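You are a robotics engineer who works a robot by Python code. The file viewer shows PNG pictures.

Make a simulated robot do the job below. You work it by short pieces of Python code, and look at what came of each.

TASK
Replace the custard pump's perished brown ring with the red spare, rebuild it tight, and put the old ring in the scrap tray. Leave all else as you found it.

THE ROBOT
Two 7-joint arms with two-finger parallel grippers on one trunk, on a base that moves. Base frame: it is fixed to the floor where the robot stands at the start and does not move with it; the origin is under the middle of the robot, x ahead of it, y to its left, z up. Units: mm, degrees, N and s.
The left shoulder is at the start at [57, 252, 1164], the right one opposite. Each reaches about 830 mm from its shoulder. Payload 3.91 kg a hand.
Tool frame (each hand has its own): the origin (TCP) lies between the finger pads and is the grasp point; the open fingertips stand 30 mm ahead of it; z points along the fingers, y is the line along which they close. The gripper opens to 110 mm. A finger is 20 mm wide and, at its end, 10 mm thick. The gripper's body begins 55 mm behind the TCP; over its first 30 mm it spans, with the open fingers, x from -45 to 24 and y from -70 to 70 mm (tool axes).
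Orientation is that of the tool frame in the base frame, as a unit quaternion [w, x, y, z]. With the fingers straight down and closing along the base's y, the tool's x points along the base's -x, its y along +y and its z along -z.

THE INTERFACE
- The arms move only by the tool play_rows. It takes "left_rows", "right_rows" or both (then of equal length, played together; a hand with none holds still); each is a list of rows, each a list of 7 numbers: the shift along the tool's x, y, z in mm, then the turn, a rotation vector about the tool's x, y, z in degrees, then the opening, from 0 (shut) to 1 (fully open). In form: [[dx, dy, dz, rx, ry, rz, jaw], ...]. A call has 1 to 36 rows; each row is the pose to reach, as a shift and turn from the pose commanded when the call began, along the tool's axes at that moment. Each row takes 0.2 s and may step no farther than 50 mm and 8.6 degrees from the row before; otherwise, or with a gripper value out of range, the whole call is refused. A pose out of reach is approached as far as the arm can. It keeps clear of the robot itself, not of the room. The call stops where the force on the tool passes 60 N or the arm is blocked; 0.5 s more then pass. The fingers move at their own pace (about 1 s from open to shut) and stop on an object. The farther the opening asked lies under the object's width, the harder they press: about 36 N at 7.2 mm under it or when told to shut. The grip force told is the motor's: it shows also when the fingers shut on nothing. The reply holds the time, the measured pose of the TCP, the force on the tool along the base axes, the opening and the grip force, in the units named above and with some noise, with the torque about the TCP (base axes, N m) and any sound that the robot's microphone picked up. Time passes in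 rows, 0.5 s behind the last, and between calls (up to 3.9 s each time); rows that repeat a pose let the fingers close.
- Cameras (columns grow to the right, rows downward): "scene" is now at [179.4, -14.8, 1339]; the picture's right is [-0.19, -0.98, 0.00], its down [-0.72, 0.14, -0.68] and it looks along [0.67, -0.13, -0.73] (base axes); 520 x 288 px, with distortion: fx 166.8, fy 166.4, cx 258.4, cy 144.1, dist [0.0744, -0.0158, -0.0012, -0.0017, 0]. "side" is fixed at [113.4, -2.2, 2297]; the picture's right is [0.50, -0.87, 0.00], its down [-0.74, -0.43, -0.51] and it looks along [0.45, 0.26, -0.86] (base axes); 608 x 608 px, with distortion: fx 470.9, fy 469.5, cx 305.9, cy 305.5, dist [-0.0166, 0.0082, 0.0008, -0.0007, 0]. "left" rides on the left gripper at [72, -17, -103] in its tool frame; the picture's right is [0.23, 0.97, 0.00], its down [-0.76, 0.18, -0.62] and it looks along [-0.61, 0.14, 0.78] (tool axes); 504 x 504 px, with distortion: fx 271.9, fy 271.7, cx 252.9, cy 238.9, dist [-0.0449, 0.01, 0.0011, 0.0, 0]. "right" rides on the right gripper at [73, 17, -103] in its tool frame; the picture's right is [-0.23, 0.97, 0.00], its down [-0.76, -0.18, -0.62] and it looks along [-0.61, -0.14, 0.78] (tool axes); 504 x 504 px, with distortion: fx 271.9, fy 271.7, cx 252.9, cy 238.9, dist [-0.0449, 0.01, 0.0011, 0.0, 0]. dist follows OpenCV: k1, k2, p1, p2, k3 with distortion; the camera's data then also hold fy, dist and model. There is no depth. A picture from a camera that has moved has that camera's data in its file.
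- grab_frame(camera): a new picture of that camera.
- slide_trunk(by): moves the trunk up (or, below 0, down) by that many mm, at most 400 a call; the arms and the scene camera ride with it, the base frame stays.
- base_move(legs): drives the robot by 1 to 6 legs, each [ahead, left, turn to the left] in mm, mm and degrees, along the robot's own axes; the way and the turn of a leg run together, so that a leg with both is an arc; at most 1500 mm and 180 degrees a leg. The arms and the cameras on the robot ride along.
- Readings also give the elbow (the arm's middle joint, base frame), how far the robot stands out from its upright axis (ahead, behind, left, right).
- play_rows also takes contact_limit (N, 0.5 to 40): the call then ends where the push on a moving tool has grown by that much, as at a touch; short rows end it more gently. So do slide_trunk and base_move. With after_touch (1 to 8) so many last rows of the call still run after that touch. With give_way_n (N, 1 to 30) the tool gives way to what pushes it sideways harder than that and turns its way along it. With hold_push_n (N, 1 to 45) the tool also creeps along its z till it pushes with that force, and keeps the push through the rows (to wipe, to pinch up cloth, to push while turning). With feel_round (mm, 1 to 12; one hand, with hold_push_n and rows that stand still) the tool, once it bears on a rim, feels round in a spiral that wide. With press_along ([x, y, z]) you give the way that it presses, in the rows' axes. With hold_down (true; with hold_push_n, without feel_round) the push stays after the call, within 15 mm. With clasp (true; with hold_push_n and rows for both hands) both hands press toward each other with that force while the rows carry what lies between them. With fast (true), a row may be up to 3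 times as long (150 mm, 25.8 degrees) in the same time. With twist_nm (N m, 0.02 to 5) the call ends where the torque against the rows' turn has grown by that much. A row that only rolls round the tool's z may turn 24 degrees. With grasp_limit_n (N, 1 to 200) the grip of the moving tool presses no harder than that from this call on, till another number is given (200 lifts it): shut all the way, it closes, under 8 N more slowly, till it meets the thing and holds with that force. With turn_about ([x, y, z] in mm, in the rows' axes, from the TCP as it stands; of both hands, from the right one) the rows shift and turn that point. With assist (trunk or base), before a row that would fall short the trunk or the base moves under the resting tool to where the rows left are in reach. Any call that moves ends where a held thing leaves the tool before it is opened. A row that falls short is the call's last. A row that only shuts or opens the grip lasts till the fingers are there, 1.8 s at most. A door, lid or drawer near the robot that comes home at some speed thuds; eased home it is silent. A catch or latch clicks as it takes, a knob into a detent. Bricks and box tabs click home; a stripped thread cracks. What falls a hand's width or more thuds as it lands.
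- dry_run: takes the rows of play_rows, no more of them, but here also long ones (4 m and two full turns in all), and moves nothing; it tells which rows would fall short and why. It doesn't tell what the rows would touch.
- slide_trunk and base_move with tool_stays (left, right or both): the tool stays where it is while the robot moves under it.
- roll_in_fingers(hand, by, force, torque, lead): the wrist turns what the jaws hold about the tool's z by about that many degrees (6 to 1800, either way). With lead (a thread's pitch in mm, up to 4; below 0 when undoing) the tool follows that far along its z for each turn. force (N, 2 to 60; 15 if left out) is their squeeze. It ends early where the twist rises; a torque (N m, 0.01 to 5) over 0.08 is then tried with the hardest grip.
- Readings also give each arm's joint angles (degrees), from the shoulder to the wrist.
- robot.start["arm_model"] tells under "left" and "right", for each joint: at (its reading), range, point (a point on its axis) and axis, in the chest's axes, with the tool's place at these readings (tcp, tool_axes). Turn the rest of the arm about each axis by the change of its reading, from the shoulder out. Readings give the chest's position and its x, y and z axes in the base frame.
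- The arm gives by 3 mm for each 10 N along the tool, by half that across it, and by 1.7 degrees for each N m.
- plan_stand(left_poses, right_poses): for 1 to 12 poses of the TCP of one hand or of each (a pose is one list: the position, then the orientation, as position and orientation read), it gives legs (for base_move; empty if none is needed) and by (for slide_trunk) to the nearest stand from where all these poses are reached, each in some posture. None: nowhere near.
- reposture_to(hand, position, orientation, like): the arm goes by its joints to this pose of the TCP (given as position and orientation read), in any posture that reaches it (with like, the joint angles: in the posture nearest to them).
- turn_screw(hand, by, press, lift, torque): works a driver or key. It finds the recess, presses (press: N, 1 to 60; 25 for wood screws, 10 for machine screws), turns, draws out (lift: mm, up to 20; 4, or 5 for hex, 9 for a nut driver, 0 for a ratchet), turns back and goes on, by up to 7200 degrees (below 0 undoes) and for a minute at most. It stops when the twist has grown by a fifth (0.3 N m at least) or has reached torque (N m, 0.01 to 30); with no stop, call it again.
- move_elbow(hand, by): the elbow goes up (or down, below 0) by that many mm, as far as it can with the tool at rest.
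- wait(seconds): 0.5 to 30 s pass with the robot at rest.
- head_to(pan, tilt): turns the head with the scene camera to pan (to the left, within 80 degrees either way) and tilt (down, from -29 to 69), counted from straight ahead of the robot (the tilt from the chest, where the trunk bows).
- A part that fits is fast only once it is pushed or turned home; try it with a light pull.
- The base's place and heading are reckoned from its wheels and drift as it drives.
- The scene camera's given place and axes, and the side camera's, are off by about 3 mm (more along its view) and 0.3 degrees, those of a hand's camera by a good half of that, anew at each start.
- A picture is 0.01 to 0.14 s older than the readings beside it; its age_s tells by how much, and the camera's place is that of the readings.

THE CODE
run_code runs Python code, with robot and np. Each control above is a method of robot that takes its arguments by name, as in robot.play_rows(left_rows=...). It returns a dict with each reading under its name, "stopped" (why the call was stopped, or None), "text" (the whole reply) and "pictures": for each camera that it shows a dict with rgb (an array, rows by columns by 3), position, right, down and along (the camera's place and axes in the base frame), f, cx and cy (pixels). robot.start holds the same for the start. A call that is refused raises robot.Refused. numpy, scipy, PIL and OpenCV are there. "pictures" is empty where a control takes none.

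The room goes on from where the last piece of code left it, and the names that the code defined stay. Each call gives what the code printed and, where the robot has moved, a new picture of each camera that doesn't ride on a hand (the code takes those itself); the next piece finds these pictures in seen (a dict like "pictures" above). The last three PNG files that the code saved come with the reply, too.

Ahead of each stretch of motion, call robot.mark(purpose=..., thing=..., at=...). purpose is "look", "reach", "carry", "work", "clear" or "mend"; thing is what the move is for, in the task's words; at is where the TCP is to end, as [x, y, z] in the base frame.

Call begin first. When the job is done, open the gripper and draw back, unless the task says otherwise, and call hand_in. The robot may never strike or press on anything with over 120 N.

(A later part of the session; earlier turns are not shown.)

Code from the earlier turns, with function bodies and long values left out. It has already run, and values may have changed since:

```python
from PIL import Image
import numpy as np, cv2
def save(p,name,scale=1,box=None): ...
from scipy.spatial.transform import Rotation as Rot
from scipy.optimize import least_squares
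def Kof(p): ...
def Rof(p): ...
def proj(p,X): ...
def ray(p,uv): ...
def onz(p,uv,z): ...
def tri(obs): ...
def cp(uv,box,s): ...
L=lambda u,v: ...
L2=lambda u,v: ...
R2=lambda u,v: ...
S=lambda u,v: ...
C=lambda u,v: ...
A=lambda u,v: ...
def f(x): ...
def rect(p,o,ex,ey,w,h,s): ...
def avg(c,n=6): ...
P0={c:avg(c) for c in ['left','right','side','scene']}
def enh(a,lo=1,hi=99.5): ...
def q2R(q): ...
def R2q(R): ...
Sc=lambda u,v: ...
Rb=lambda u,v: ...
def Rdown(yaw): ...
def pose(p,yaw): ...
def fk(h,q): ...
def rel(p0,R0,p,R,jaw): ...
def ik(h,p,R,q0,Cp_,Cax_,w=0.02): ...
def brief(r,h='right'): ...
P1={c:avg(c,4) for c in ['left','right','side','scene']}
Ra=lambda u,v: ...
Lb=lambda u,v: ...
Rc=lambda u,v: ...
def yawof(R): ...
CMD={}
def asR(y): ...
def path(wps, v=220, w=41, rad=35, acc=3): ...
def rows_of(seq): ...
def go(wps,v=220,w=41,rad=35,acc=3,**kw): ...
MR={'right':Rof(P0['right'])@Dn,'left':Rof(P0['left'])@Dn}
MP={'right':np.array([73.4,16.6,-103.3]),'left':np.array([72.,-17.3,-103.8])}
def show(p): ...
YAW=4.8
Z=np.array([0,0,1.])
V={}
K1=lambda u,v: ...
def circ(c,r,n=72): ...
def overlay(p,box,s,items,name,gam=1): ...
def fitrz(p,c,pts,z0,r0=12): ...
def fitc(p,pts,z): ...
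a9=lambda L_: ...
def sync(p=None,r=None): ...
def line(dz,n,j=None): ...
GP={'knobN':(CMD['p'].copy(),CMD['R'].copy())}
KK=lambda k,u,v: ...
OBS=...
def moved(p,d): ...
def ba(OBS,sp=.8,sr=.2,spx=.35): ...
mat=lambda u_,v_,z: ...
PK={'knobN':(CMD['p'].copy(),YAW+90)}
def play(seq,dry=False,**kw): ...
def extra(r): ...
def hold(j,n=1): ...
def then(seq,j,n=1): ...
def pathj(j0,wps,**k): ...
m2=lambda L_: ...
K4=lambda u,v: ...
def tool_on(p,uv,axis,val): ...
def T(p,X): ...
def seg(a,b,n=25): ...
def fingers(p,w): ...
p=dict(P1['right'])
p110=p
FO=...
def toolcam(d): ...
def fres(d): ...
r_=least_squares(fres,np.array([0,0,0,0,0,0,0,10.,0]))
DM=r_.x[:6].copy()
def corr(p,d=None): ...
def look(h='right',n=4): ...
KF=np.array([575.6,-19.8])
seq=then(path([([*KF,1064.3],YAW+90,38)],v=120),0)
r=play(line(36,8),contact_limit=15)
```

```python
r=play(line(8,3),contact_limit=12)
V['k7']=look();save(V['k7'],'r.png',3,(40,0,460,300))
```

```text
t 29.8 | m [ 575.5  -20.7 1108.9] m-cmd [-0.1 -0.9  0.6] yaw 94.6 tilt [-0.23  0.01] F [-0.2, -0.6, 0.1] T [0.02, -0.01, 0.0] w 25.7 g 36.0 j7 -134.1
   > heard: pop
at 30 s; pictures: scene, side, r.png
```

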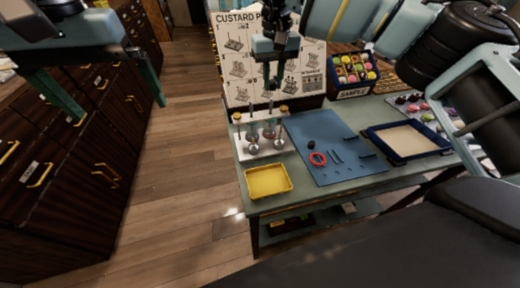

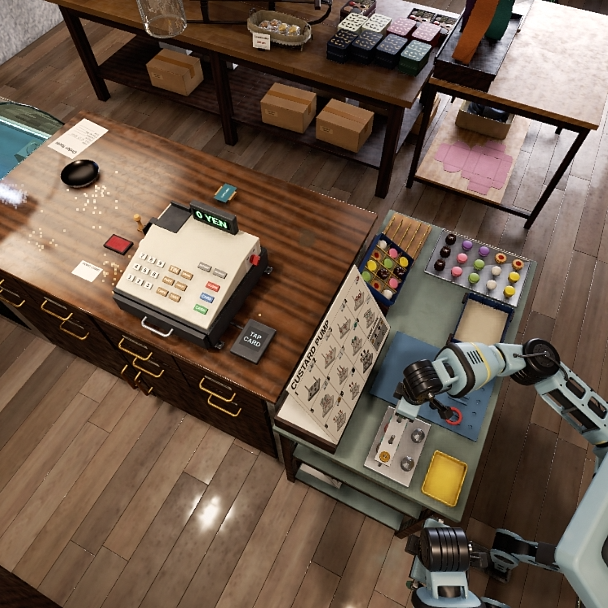

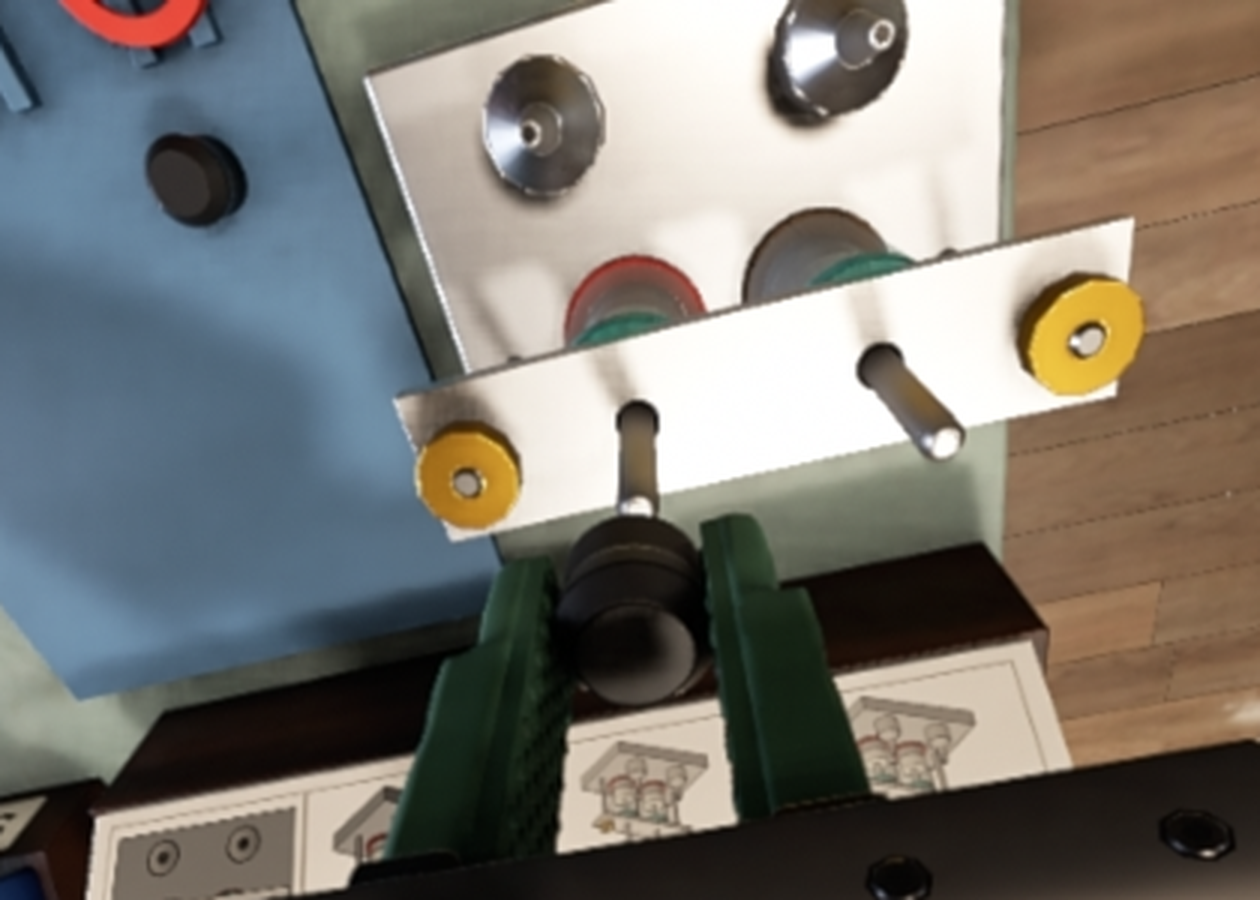

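```python
kF=mat(105,150,0)
robot.mark(purpose="carry",thing="right black knob",at=list(kF+Z*899))
seq=path([([750,-82,1108],YAW+90,0),(kF+Z*1000,YAW+90,0),(kF+Z*899.3,YAW+90,0)],rad=70,acc=4)
r=play(seq);PK['knobF']=(CMD['p'].copy(),YAW+90)
NF=np.array([622.5,-15.0]);NN=np.array([462.5,-29.3])
if r['right_contact_force'][2]<8:
    robot.mark(purpose="reach",thing="right brass nut",at=[*NF,1020])
    seq=hold(40)+pathj(40,[(kF+Z*960,YAW+90,42),([720,-55,1062],YAW+45,42),([*NF,1052],YAW,42)],rad=50)
    r=play(seq)
    V['n1']=look();show(V['n1']);save(V['n1'],'r.png',2)
```

```text
t 32.5 | m [778.4 -89.4 901.2] m-cmd [-0.6  1.3  1.9] yaw 94.5 tilt [-0.12 -0.13] F [-0.2, 0.5, 0.5] T [-0.01, 0.0, 0.01] w 25.7 g 36.1 j7 -143.1
t 36.3 | m [ 622.2  -14.7 1052.6] m-cmd [-0.3  0.3  0.6] yaw 4.7 tilt [ 0.05 -0.24] F [0.1, 0.2, 0.3] T [-0.01, -0.03, 0.03] w 41.9 g 0.0 j7 -47.4
cam-TCP [ 621.7  -14.8 1052.2] yaw 4.66 z-axis [ 8.0e-04 -4.1e-03 -1.0e+00] cmd [ 622.5  -15.  1052. ] 4.8
at 36 s; pictures: scene, side, r.png
```

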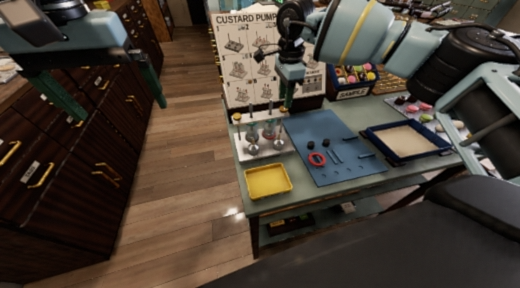

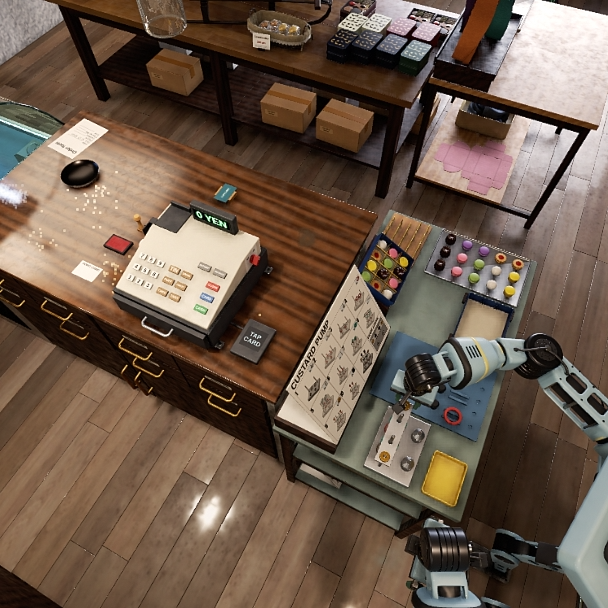

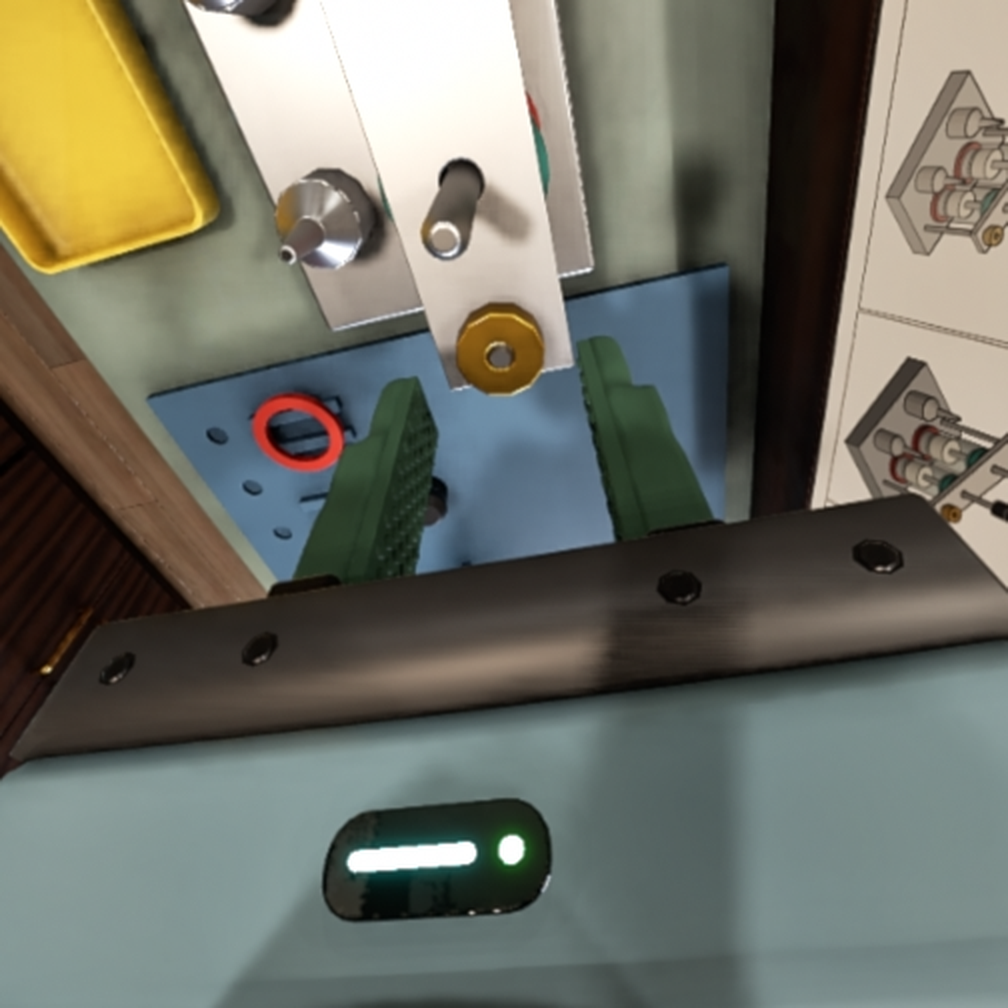

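```python
overlay(V['n1'],(130,70,310,210),7,[],'a.png',.8)
V['P1']=corr(P1['right'])
for n in OBS: OBS[n]=[((V['P1'] if p is P1['right'] else p),uv) for p,uv in OBS[n]]
```

```text
at 36 s; pictures: a.png
```

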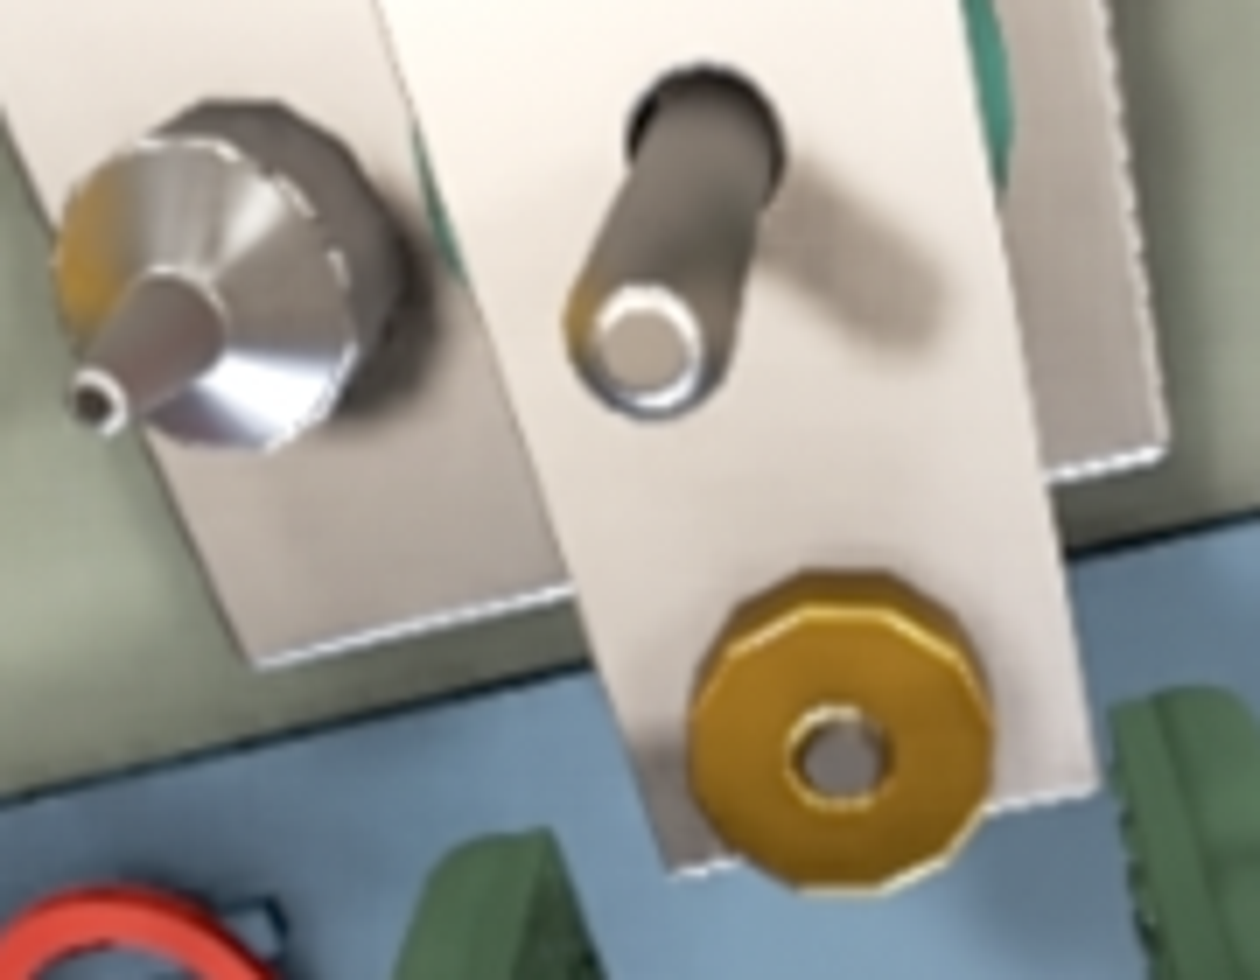

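```python
N1=lambda u,v:(V['n1'],cp((u,v),(130,70),7))
OBS['nutF']+= [N1(839,757),KK('k5',428,556),KK('k6',458,498),KK('k7',467,483)]
OBS['nutN']+= [KK('k5',1184,391),KK('k6',1111,351),KK('k7',1087,340),(V['k4'],cp((814,229),(0,0),2))]
OBS['plFR']+= [N1(668,880),KK('k5',341,457),KK('k6',382,413),KK('k7',393,399)]
OBS['plFL']+= [N1(1099,793),KK('k5',417,617),KK('k6',443,558),KK('k7',452,541)]
OBS['plNR']+= [KK('k5',1242,241),KK('k6',1160,222),KK('k7',1134,217),(V['k4'],cp((846,147),(0,0),2))]
OBS['nozF']+= [N1(97,402),KK('k5',502,136),KK('k6',525,133),KK('k7',531,131),(V['k4'],cp((436,87),(0,0),2))]
OBS['nozN']+= [KK('k5',932,15),KK('k6',894,29),KK('k7',882,33),(V['k4'],cp((672,20),(0,0),2))]
OBS['bFR']+= [N1(256,668),KK('k5',317,70),KK('k6',355,77),KK('k7',364,78)]
OBS['holeF']+= [N1(706,143)]
def ba(OBS,sp=.8,sr=.17,spx=.4,verbose=True):
    global DM
    cams=[]
    for o in OBS.values():
        for p,_ in o:
            if not any(p is c for c in cams): cams.append(p)
    isr=[c is not P1['left'] and 'isleft' not in c for c in cams]
    idx=lambda p:[i for i,c in enumerate(cams) if c is p][0]
    names=list(OBS);X0=np.array([tri(OBS[n])[0] for n in names]);nX=3*len(names)
    by=[[(i,uv) for i,n in enumerate(names) for p,uv in OBS[n] if p is c] for c in cams]
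    def f(x):
        X=x[:nX].reshape(-1,3);d=x[nX:nX+9];D=x[nX+9:].reshape(-1,6)
        cs=[moved(corr(c,d[:6]) if k else c,dd) for c,dd,k in zip(cams,D,isr)]
        res=[((proj(c,X[[i for i,_ in b]])-np.array([uv for _,uv in b]))/spx).ravel() for c,b in zip(cs,by)]
        sg=np.array([[sp if k else 2]*3+[sr if k else .25]*3 for k in isr])
        return np.concatenate(res+[(D/sg).ravel(),fres(d)])
    r=least_squares(f,np.concatenate([X0.ravel(),DM,[.4,9.8,0],np.zeros(6*len(cams))]),loss='soft_l1',f_scale=2)
    X=r.x[:nX].reshape(-1,3);D=r.x[nX+9:].reshape(-1,6);DM=r.x[nX:nX+6].copy()
    print('rms',np.sqrt(np.mean(r.fun**2)).round(2),'mount',r.x[nX:nX+9].round(2))
    for n,x in zip(names,X): print(n,x.round(1))
    for c,d,k in zip(cams,D,isr):
        c['fit']=moved(corr(c) if k else c,d);c['fit'].pop('fit',None)
        if k: c['fit']['tp']=c['tp']+d[:3];c['fit']['tR']=Rot.from_rotvec(np.radians(d[3:])).as_matrix()@c['tR']
        if verbose: print([n for n in V if V[n] is c],c['fit'].get('tp',c['position']).round(1),d.round(2))
    return dict(zip(names,X))
XP=ba(OBS)
```

```text
rms 0.59 mount [-1.27  0.94  1.62 -0.01 -0.03 -0.14  0.49  9.83 -0.07]
nutN [ 462.2  -29.2 1001.4]
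nutF [ 621.3  -15.5 1001.7]
plNR [447.9 -51.7 985.2]
plFR [638.5 -35.7 987.5]
plNL [445.3  -9.5 988.4]
nozN [503.2 -95.6 956.3]
nozF [592.3 -88.1 956.9]
bFR [ 648.6 -109.2  888.4]
bNR [ 451.2 -125.8  885.7]
holeF [574.4 -19.4 987.5]
holeN [509.  -25.1 985.8]
knobF [ 574.   -20.3 1057.8]
rodtopN [ 508.6  -25.1 1043.1]
plFL [634.8   7.  987.8]
['P1'] [ 569.9 -222.8 1177.6] [-0.61  0.44 -0.04  0.05  0.1   0.07]
[] [ 297.8 -250.3 1285.4] [-0.76  0.34  0.94  0.05  0.04  0.03]
['k1'] [ 509.1  -23.4 1102.2] [-0.91 -0.07 -0.42 -0.07 -0.01 -0.  ]
['k2'] [ 510.8  -27.  1065.9] [ 0.13 -0.64  0.82 -0.12 -0.09 -0.  ]
['k3'] [ 513.   -26.1 1105.3] [ 0.24  0.03 -0.21  0.14  0.05 -0.09]
['k5'] [ 574.   -19.1 1064. ] [ 0.56 -0.32  0.11  0.03 -0.06  0.01]
['k6'] [ 574.7  -19.3 1097. ] [ 0.2  -0.28 -0.62 -0.03 -0.09  0.04]
['k7'] [ 575.1  -20.5 1109. ] [-0.08  0.52  0.29 -0.01  0.01  0.01]
['k4'] [ 575.7  -20.3 1104.1] [ 0.47 -0.31 -0.08  0.11  0.03  0.07]
['n1'] [ 621.7  -14.2 1052.2] [ 0.01  0.59  0.04 -0.04  0.08 -0.04]
at 36 s; pictures: none, as the robot has not moved
```

```python
c_=V['n1']['fit']
for uv in [(808,606),(893,607),(963,652),(995,730),(730,660),(798,892),(888,893)]:
    x=onz(c_,N1(*uv)[1],1001.5)[:2]-XP['nutF'][:2];print(round(np.hypot(*x),1),round(np.degrees(np.arctan2(x[1],x[0]))%30,1),end=' | ')
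print()
NF=np.array([622.1,-15.8])
seq=then(path([([*NF,1020],YAW,38)],v=100),0)
r=play(seq);V['n2']=look()
robot.mark(purpose="work",thing="right brass nut",at=[*NF,1020])
r=play([(CMD['p'],YAW+a,0) for a in (1.5,3,4.5)],twist_nm=1.0)
V['n3']=look()
overlay(V['n2'],(170,120,330,260),7,[],'a.png',.8);overlay(V['n3'],(170,120,330,260),7,[],'b.png',.8)
```

```text
14.0 2.9 | 14.3 4.1 | 14.1 5.2 | 13.5 3.0 | 13.0 7.9 | 14.0 4.5 | 14.1 8.6 | 
t 37.9 | m [ 623.7  -16.4 1021.1] m-cmd [ 1.6 -0.6  1.1] yaw 4.6 tilt [ 0.15 -0.01] F [-0.3, 2.2, 1.5] T [0.06, 0.01, 0.05] w 27.2 g 36.1 j7 -46.8
t 38.8 | m [ 624.1  -15.4 1021. ] m-cmd [2.  0.4 1. ] yaw 8.8 tilt [ 0.23 -0.04] F [2.5, 0.2, 0.1] T [0.05, 0.04, -0.09] w 27.2 g 35.6 j7 -50.9
at 39 s; pictures: scene, side, a.png, b.png
```

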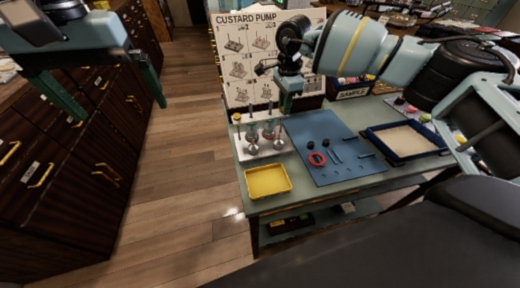

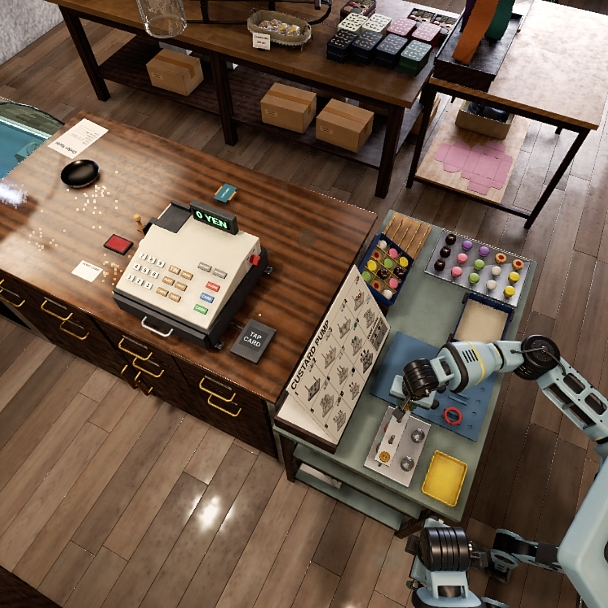

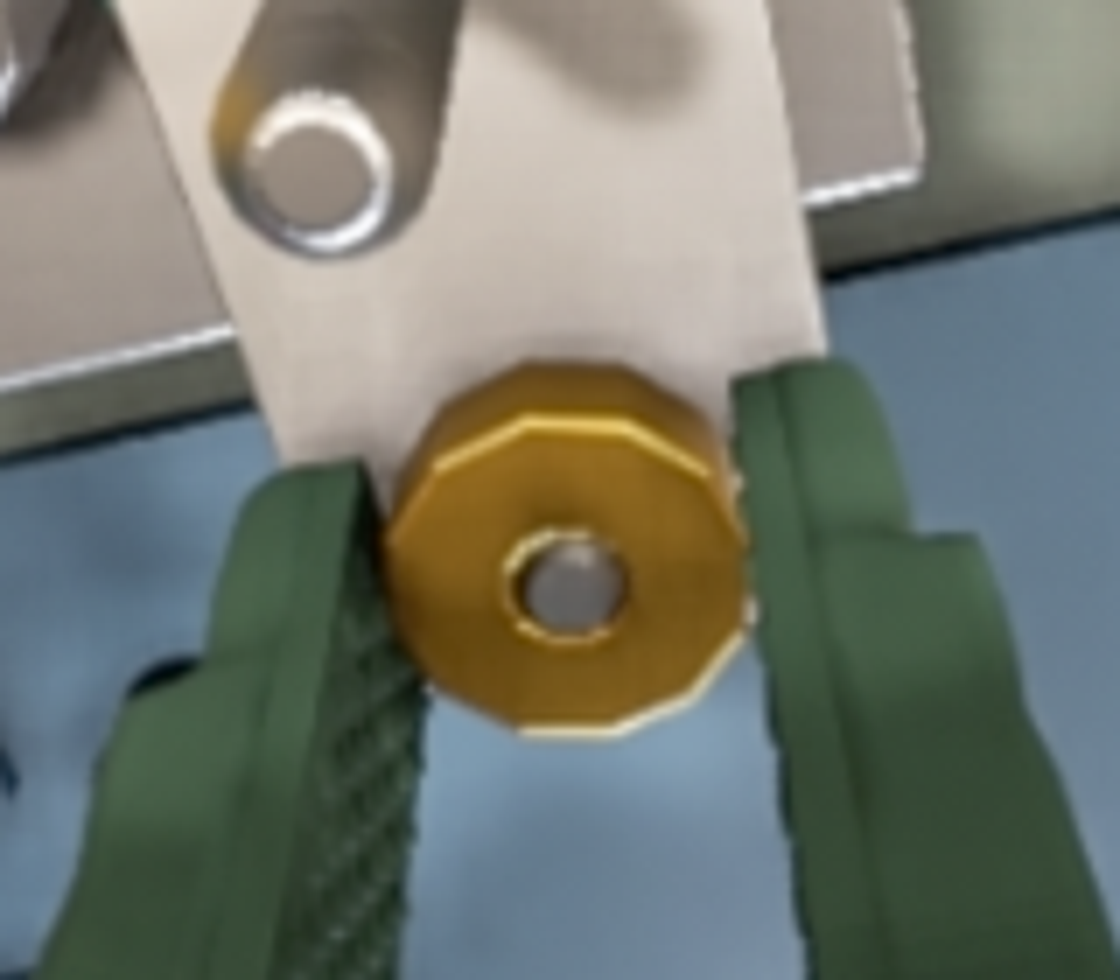

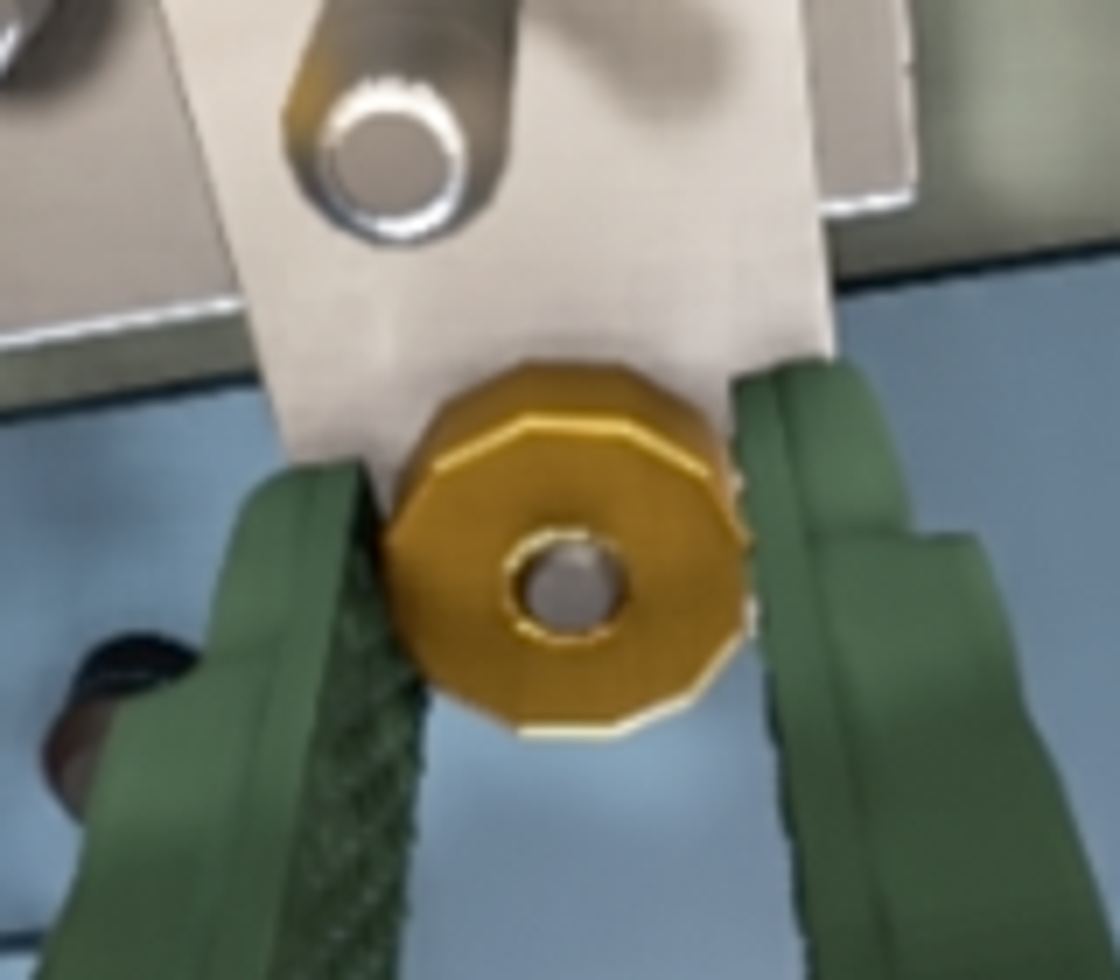

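```python
for k in ['n2','n3']:
    p=corr(V[k]);print(k,p['tp'].round(1),[tool_on(p,cp((567,585),(170,120),7),2,z).round(1) for z in (18,19,20)])
p=corr(V['n3'])
for z in (18,19,20):
    X=np.array([tool_on(p,cp(uv,(170,120),7),2,z)[:2] for uv in [(530,415),(630,420),(712,470),(748,540),(752,620),(700,697),(612,737),(520,733),(388,545),(432,468)]])
    r_=least_squares(lambda x:np.linalg.norm(X-x[:2],axis=1)-x[2],[0,0,14]);print(z,r_.x.round(2),r_.fun.round(1))
N2=lambda k,u,v:(V[k],cp((u,v),(170,120),7))
OBS['rodtopF']=[N1(647,348),N2('n2',318,178),N2('n3',392,162)]
OBS['bFL']=[N1(1168,455),N2('n2',921,178),N2('n3',916,198)]
OBS['nutF']+=[N2('n2',567,585),N2('n3',567,585)]
save(V['n3'],'r.png',2)
XP=ba(OBS)
```

```text
n2 [ 623.7  -16.6 1021.2] [array([ 2.,  0., 18.]), array([ 1.5, -0.1, 19. ]), array([ 0.9, -0.2, 20. ])]
n3 [ 624.3  -15.2 1021.1] [array([ 2.,  0., 18.]), array([ 1.5, -0.1, 19. ]), array([ 0.9, -0.2, 20. ])]
18 [ 1.85  0.26 13.72] [ 0.2  0.2  0.  -0.4 -0.   0.1  0.1 -0.  -0.2 -0.1]
19 [ 1.26  0.11 13.84] [ 0.2  0.2  0.  -0.4 -0.   0.1  0.1 -0.  -0.2 -0.1]
20 [ 0.67 -0.03 13.95] [ 0.2  0.2  0.  -0.4 -0.   0.1  0.1 -0.  -0.2 -0.1]
rms 0.58 mount [-1.05  1.08  1.27  0.03 -0.02 -0.13  0.61  9.87 -0.04]
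nutN [ 462.5  -29.5 1002. ]
nutF [ 621.4  -15.9 1002.5]
plNR [448.2 -52.  985.8]
plFR [638.6 -36.1 988.4]
plNL [445.6  -9.8 989. ]
nozN [503.4 -95.9 957. ]
nozF [592.4 -88.4 957.7]
bFR [ 648.6 -109.4  889.4]
bNR [ 451.5 -126.   886.4]
holeF [574.5 -19.7 988.3]
holeN [509.2 -25.5 986.5]
knobF [ 574.1  -20.6 1058.5]
rodtopN [ 508.8  -25.4 1043.6]
plFL [634.9   6.6 988.6]
rodtopF [ 575.   -18.9 1045.4]
bFL [634.3  24.2 897.3]
['P1'] [ 569.9 -222.7 1177.6] [-0.61  0.55 -0.04  0.07  0.1   0.08]
[] [ 297.8 -250.3 1285.4] [-0.51  0.3   1.1   0.05  0.01  0.02]
['k1'] [ 509.2  -23.4 1102.2] [-0.74 -0.08 -0.36 -0.08 -0.03 -0.01]
['k2'] [ 511.  -27. 1066.] [ 0.32 -0.65  0.93 -0.12 -0.11 -0.01]
['k3'] [ 513.1  -26.2 1105.4] [ 0.39  0.02 -0.15  0.14  0.03 -0.09]
['k5'] [ 574.1  -19.1 1064.1] [ 0.7  -0.34  0.24  0.02 -0.07  0.01]
['k6'] [ 574.8  -19.4 1097. ] [ 0.3  -0.3  -0.53 -0.04 -0.09  0.04]
['k7'] [ 575.2  -20.5 1109. ] [ 0.01  0.51  0.36 -0.02 -0.    0.01]
['k4'] [ 575.8  -20.3 1104.2] [ 0.57 -0.33 -0.    0.11  0.02  0.07]
['n1'] [ 622.1  -14.6 1052.4] [ 0.42  0.17  0.16 -0.05  0.05 -0.05]
['n2'] [ 623.1  -15.7 1021. ] [-0.54  0.88 -0.16  0.05  0.03  0.01]
['n3'] [ 623.4  -15.6 1020.6] [-0.85 -0.39 -0.54 -0.02 -0.   -0.02]
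at 39 s; pictures: r.png
```

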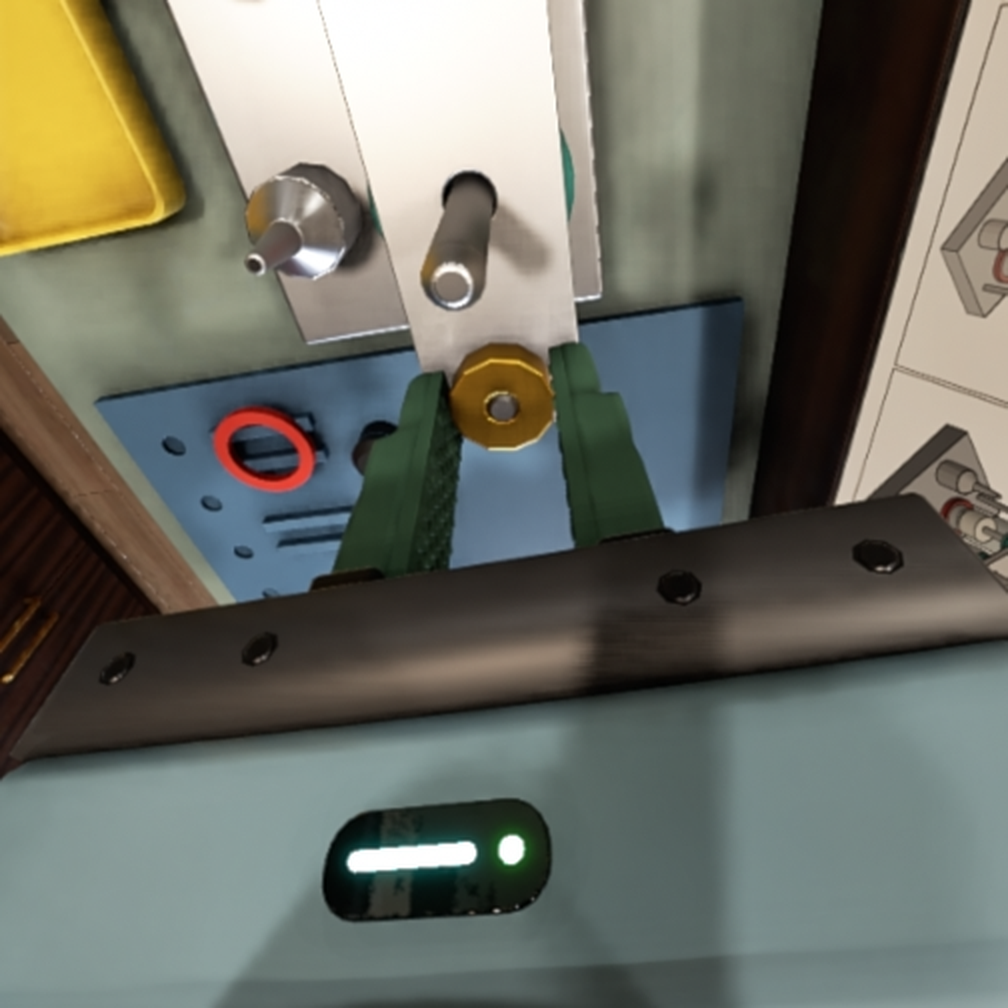

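```python
c0=CMD['p']+CMD['R']@np.array([1.5,0,0])
seq=[]
for a in (20,41,63,85,99):
    seq.append((c0-Rdown(a)@np.array([1.5,0,0])+Z*(a-9)/360*2,a,0))
e=seq[-1][0];seq.append((e,99,36))
for i,a in enumerate((85,63,41,19,4.8)):
    seq.append((e+(c0+Z*.5-e)*(i+1)/5,a,36))
r=play(seq);V['n4']=look()
def roll(by,**kw):
    r=robot.roll_in_fingers(hand='right',by=by,**kw)
    c=look();m=(2*c['tp']+np.array(r['right_position']))/3;r['m']=m;r['c']=c
    print('t',r['time_s'],'| m',m.round(1),'cmd',CMD['p'].round(1),'yaw %.1f'%yawof(c['tR']),'tilt',np.degrees(c['tR'][:2,2]).round(2),'F',r['right_contact_force'],'T',r['right_torque'],'w',r['right_grip_width'],'g',r['right_grasp_force'],'j7',r['right_joint angles'][6])
    extra(r);return r
r=roll(-360,force=20,lead=-2,torque=0.6);V['n5']=r['c']
overlay(V['n4'],(170,120,330,260),7,[],'a.png',.8);overlay(V['n5'],(170,120,330,260),7,[],'b.png',.8)
```

```text
t 41.6 | m [ 621.   -15.9 1020.2] m-cmd [ 0.4  0.2 -0.3] yaw 4.4 tilt [-0.03 -0.27] F [-0.2, 0.1, 0.3] T [0.03, 0.03, 0.0] w 35.7 g 0.1 j7 -46.3
t 72.4 | m [ 622.5  -15.6 1023.3] cmd [ 620.6  -16.  1020.5] yaw 4.9 tilt [-0.22  0.  ] F [0.4, -0.3, 0.2] T [0.0, 0.0, -0.02] w 42.2 g 0.0 j7 -46.9
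   > fingers rolled: -360.0
   > strokes: 4
at 72 s; pictures: scene, side, a.png, b.png
```

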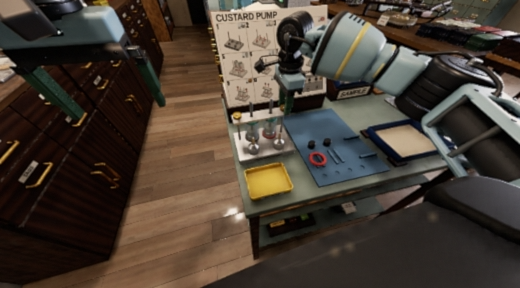

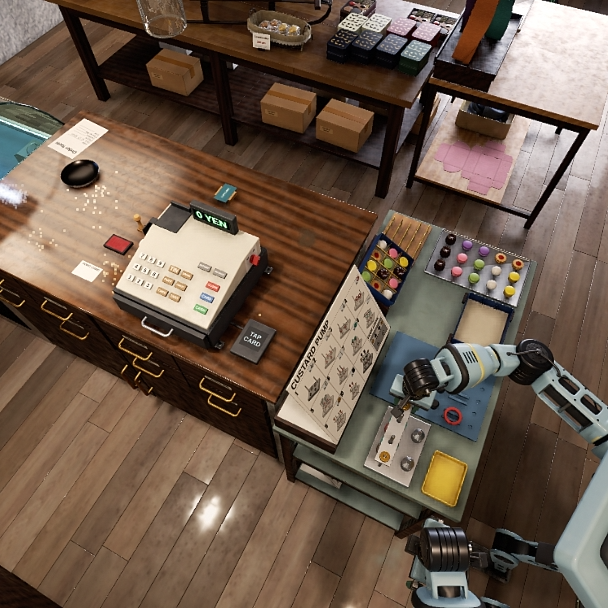

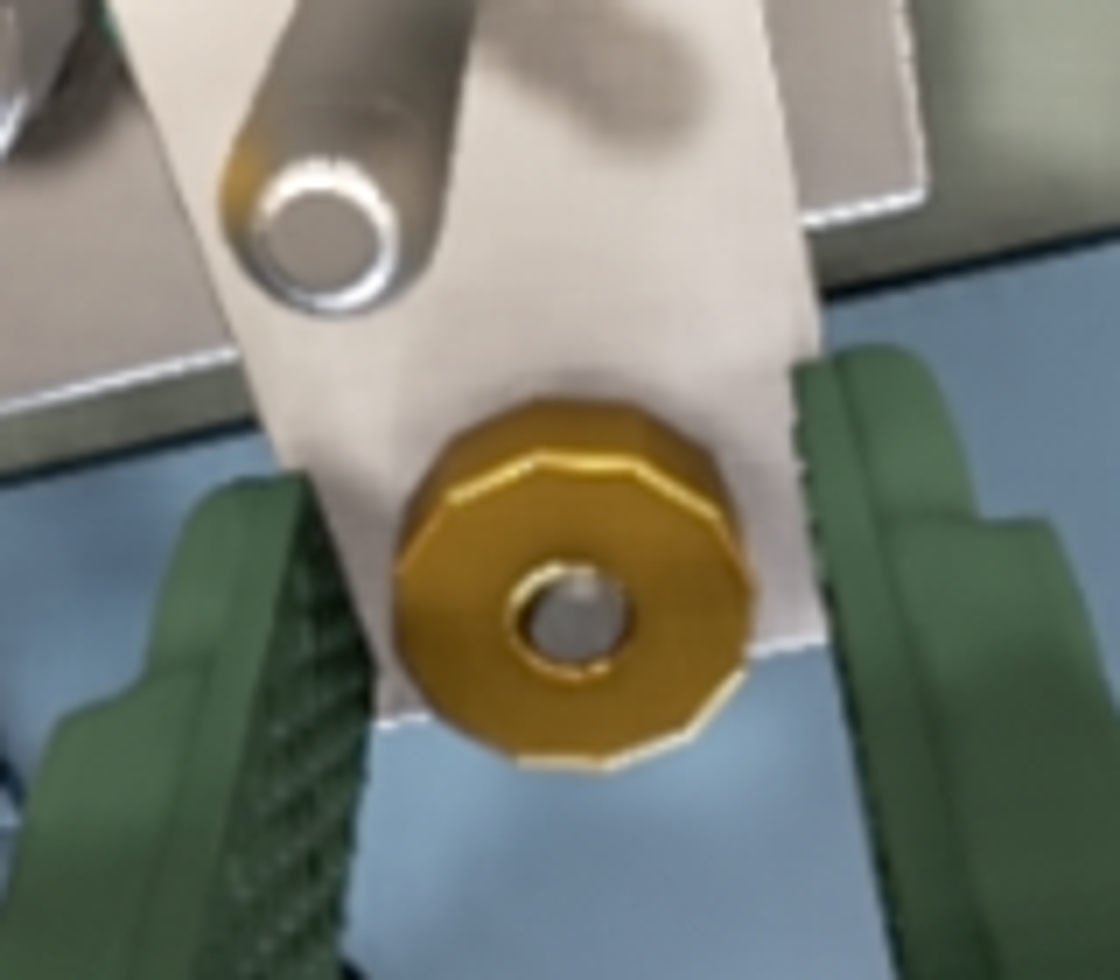

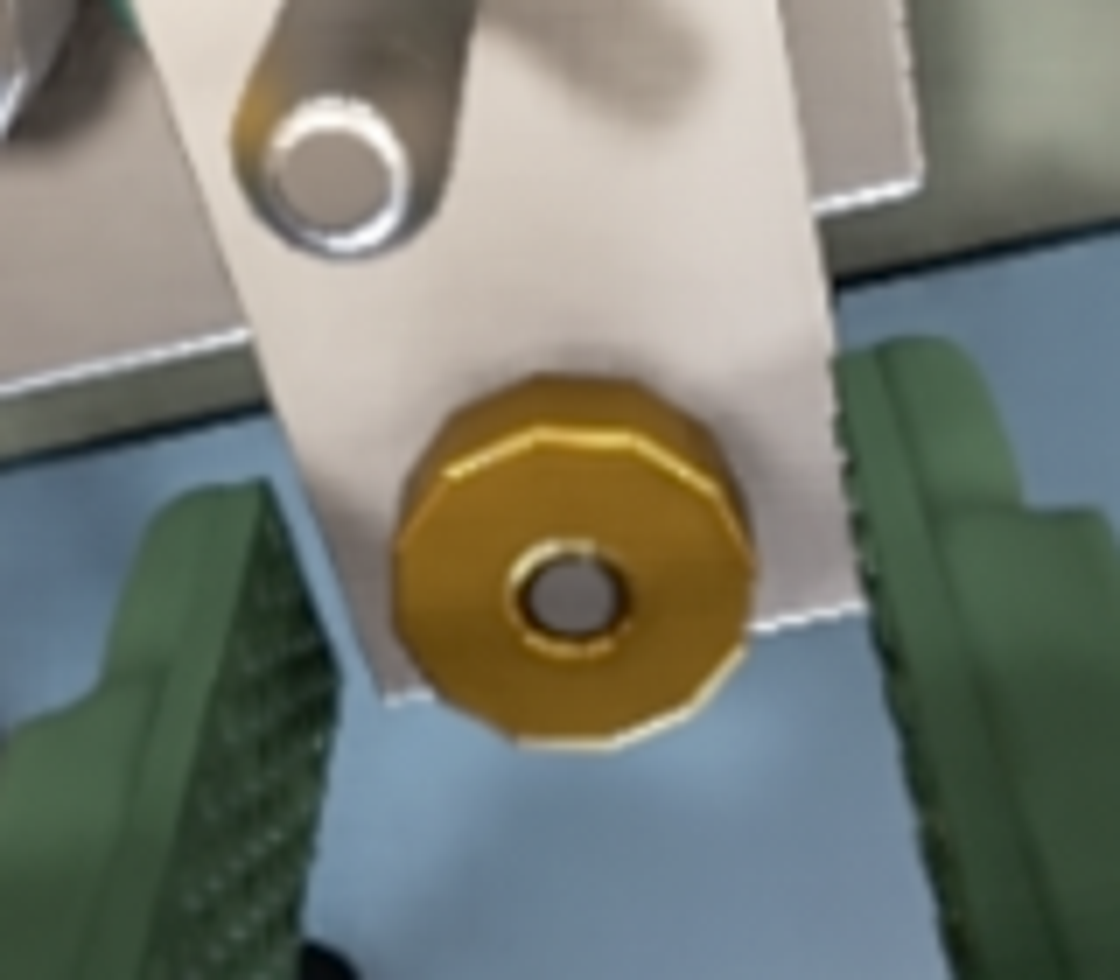

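```python
def strip(items,name,s=16,gam=.7):
    ims=[]
    for p,box in items:
        a=255*(np.asarray(p['rgb']).astype(float)/255)**gam
        ims.append(np.array(Image.fromarray(a.astype('uint8')).crop(box).resize(((box[2]-box[0])*s,(box[3]-box[1])*s),Image.BICUBIC)))
    Image.fromarray(np.concatenate(ims,1)).save(name)
strip([(V['n3'],(236,189,266,219)),(V['n4'],(236,193,266,223)),(V['n5'],(236,190,266,220))],'a.png')
Lp=look('left',6);Lp['isleft']=1
strip([(V['k1L'],(0,100,100,210)),(Lp,(0,100,100,210))],'b.png',7)
sc=avg('scene',6);strip([(sc,(260,85,310,135))],'c.png',18)
```

```text
at 72 s; pictures: a.png, b.png, c.png
```

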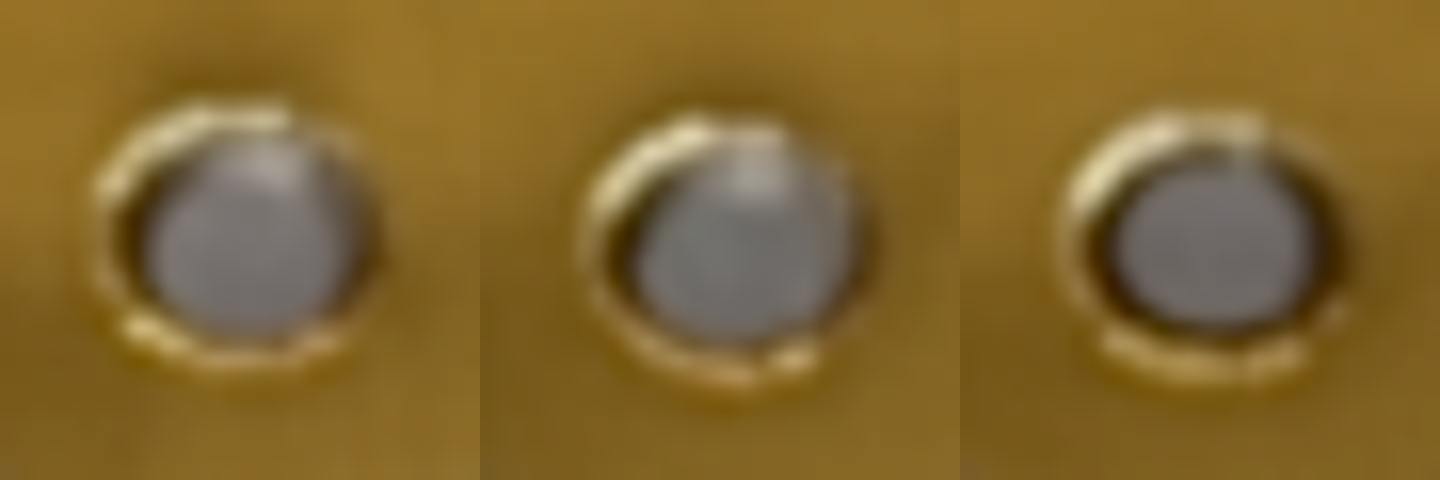

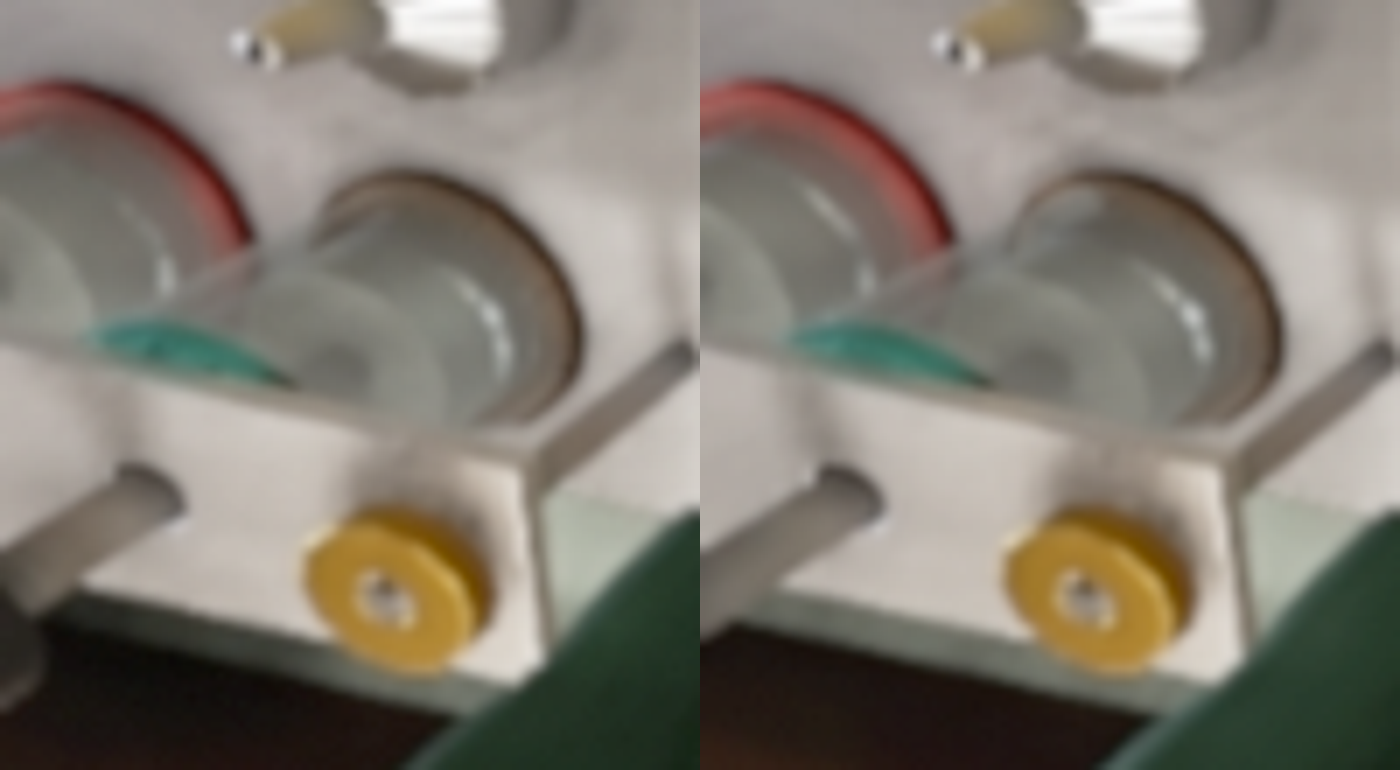

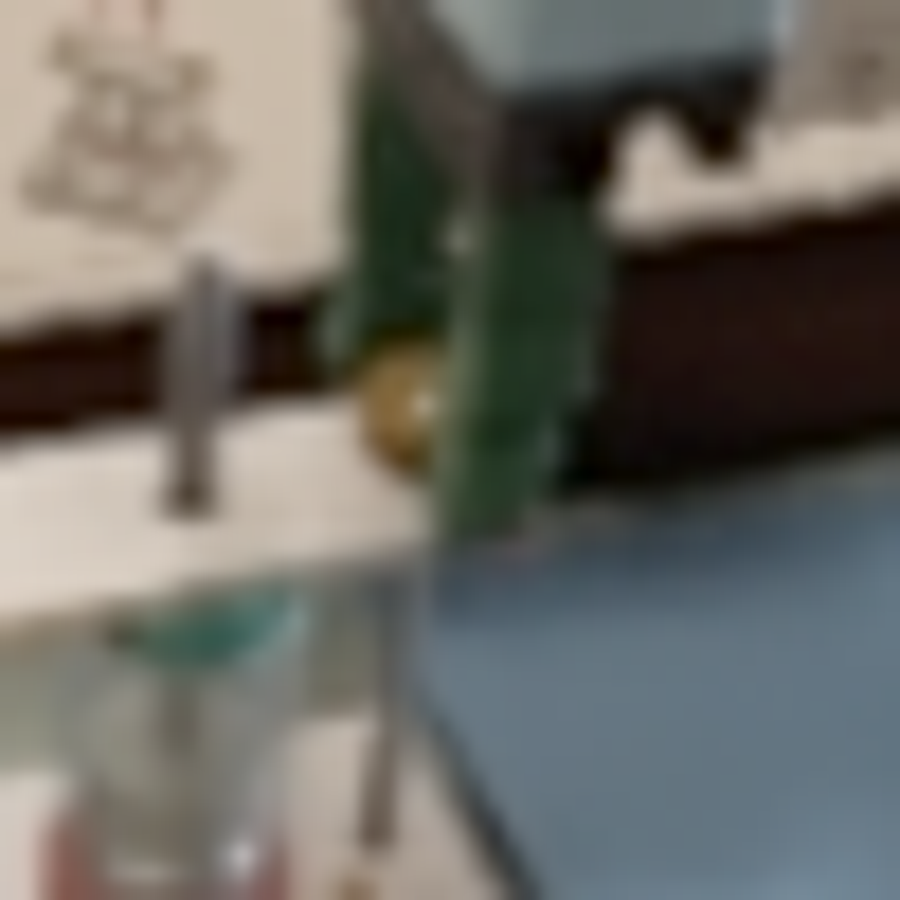

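```python
import time
def rollrows(p,y0,y1,j,dz=0):
    d=abs(y1-y0);n=int(np.ceil(d/23.9))+1
    sp=np.array([.5]+[1]*(n-2)+[.5]);f=np.cumsum(sp)/sp.sum()
    return [(np.array(p,float)+Z*dz*x,y0+(y1-y0)*x,j) for x in f]
def playroll(seq,y0,**kw):
    # rows whose turn is a pure roll, possibly over 180 degrees
    rows=[[float(x) for x in list(CMD['R'].T@(np.array(p)-CMD['p']))+[0,0,-(y-y0),min(1,j/110)]] for p,y,j in seq]
    if kw.pop('dry',False): print(len(rows),robot.dry_run(right_rows=rows)['text']);return
    r=robot.play_rows(right_rows=rows,**kw)
    c=look();m=(2*c['tp']+np.array(r['right_position']))/3;r['m']=m;r['c']=c
    CMD['p']=np.array(seq[-1][0],float);CMD['R']=Rdown(seq[-1][1]);CMD['j']=seq[-1][2];CMD['y']=seq[-1][1]
    print('t',r['time_s'],'| m',m.round(1),'m-cmd',(m-CMD['p']).round(1),'yaw %.1f'%yawof(c['tR']),'F',r['right_contact_force'],'T',r['right_torque'],'w',r['right_grip_width'],'g',r['right_grasp_force'],'j7',r['right_joint angles'][6])
    extra(r);return r
def undo_stroke(xy,z,ya,yb,pitch=1.1,pull=2.2,**kw):
    y0=CMD['y'];p=np.array([*xy,z]);seq=[]
    if CMD['j']<30: seq+=[(CMD['p'].copy(),y0,36)]
    back=rollrows(CMD['p'],y0,ya,36);n=len(back)
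    seq+=[(CMD['p']+(p-CMD['p'])*min(1,(i+1)/3),y,j) for i,(_,y,j) in enumerate(back)]
    rise=(yb-ya)/360*pitch
    seq+=[(p,ya,0)]+rollrows(p,ya,yb,0,rise)
    e=p+Z*(rise+pull);seq+=[(e,yb,0)]*3
    return playroll(seq,y0,**kw),rise
CMD['p']=np.array([621.0,-16.0,1022.5]);CMD['R']=Rdown(4.8);CMD['j']=42;CMD['y']=4.8
zF=1022.0;turnF=94+360
robot.mark(purpose="work",thing="right brass nut",at=[621,-16,1025])
undo_stroke([620.8,-16],zF,-171,114,dry=True)
t0=time.time()
r,rise=undo_stroke([620.8,-16],zF,-171,114,grasp_limit_n=200);zF+=rise;turnF+=285
print(time.time()-t0)
V['n6']=r['c'];overlay(V['n6'],(170,120,330,260),7,[],'a.png',.8)
```

```text
26 every row is in reach
t 78.3 | m [ 621.4  -15.2 1023.6] m-cmd [ 0.6  0.8 -1.5] yaw 114.5 F [0.1, -0.5, -5.9] T [0.01, -0.02, 0.0] w 26.7 g 36.1 j7 -156.2
11.517864465713501
at 78 s; pictures: scene, side, a.png
```

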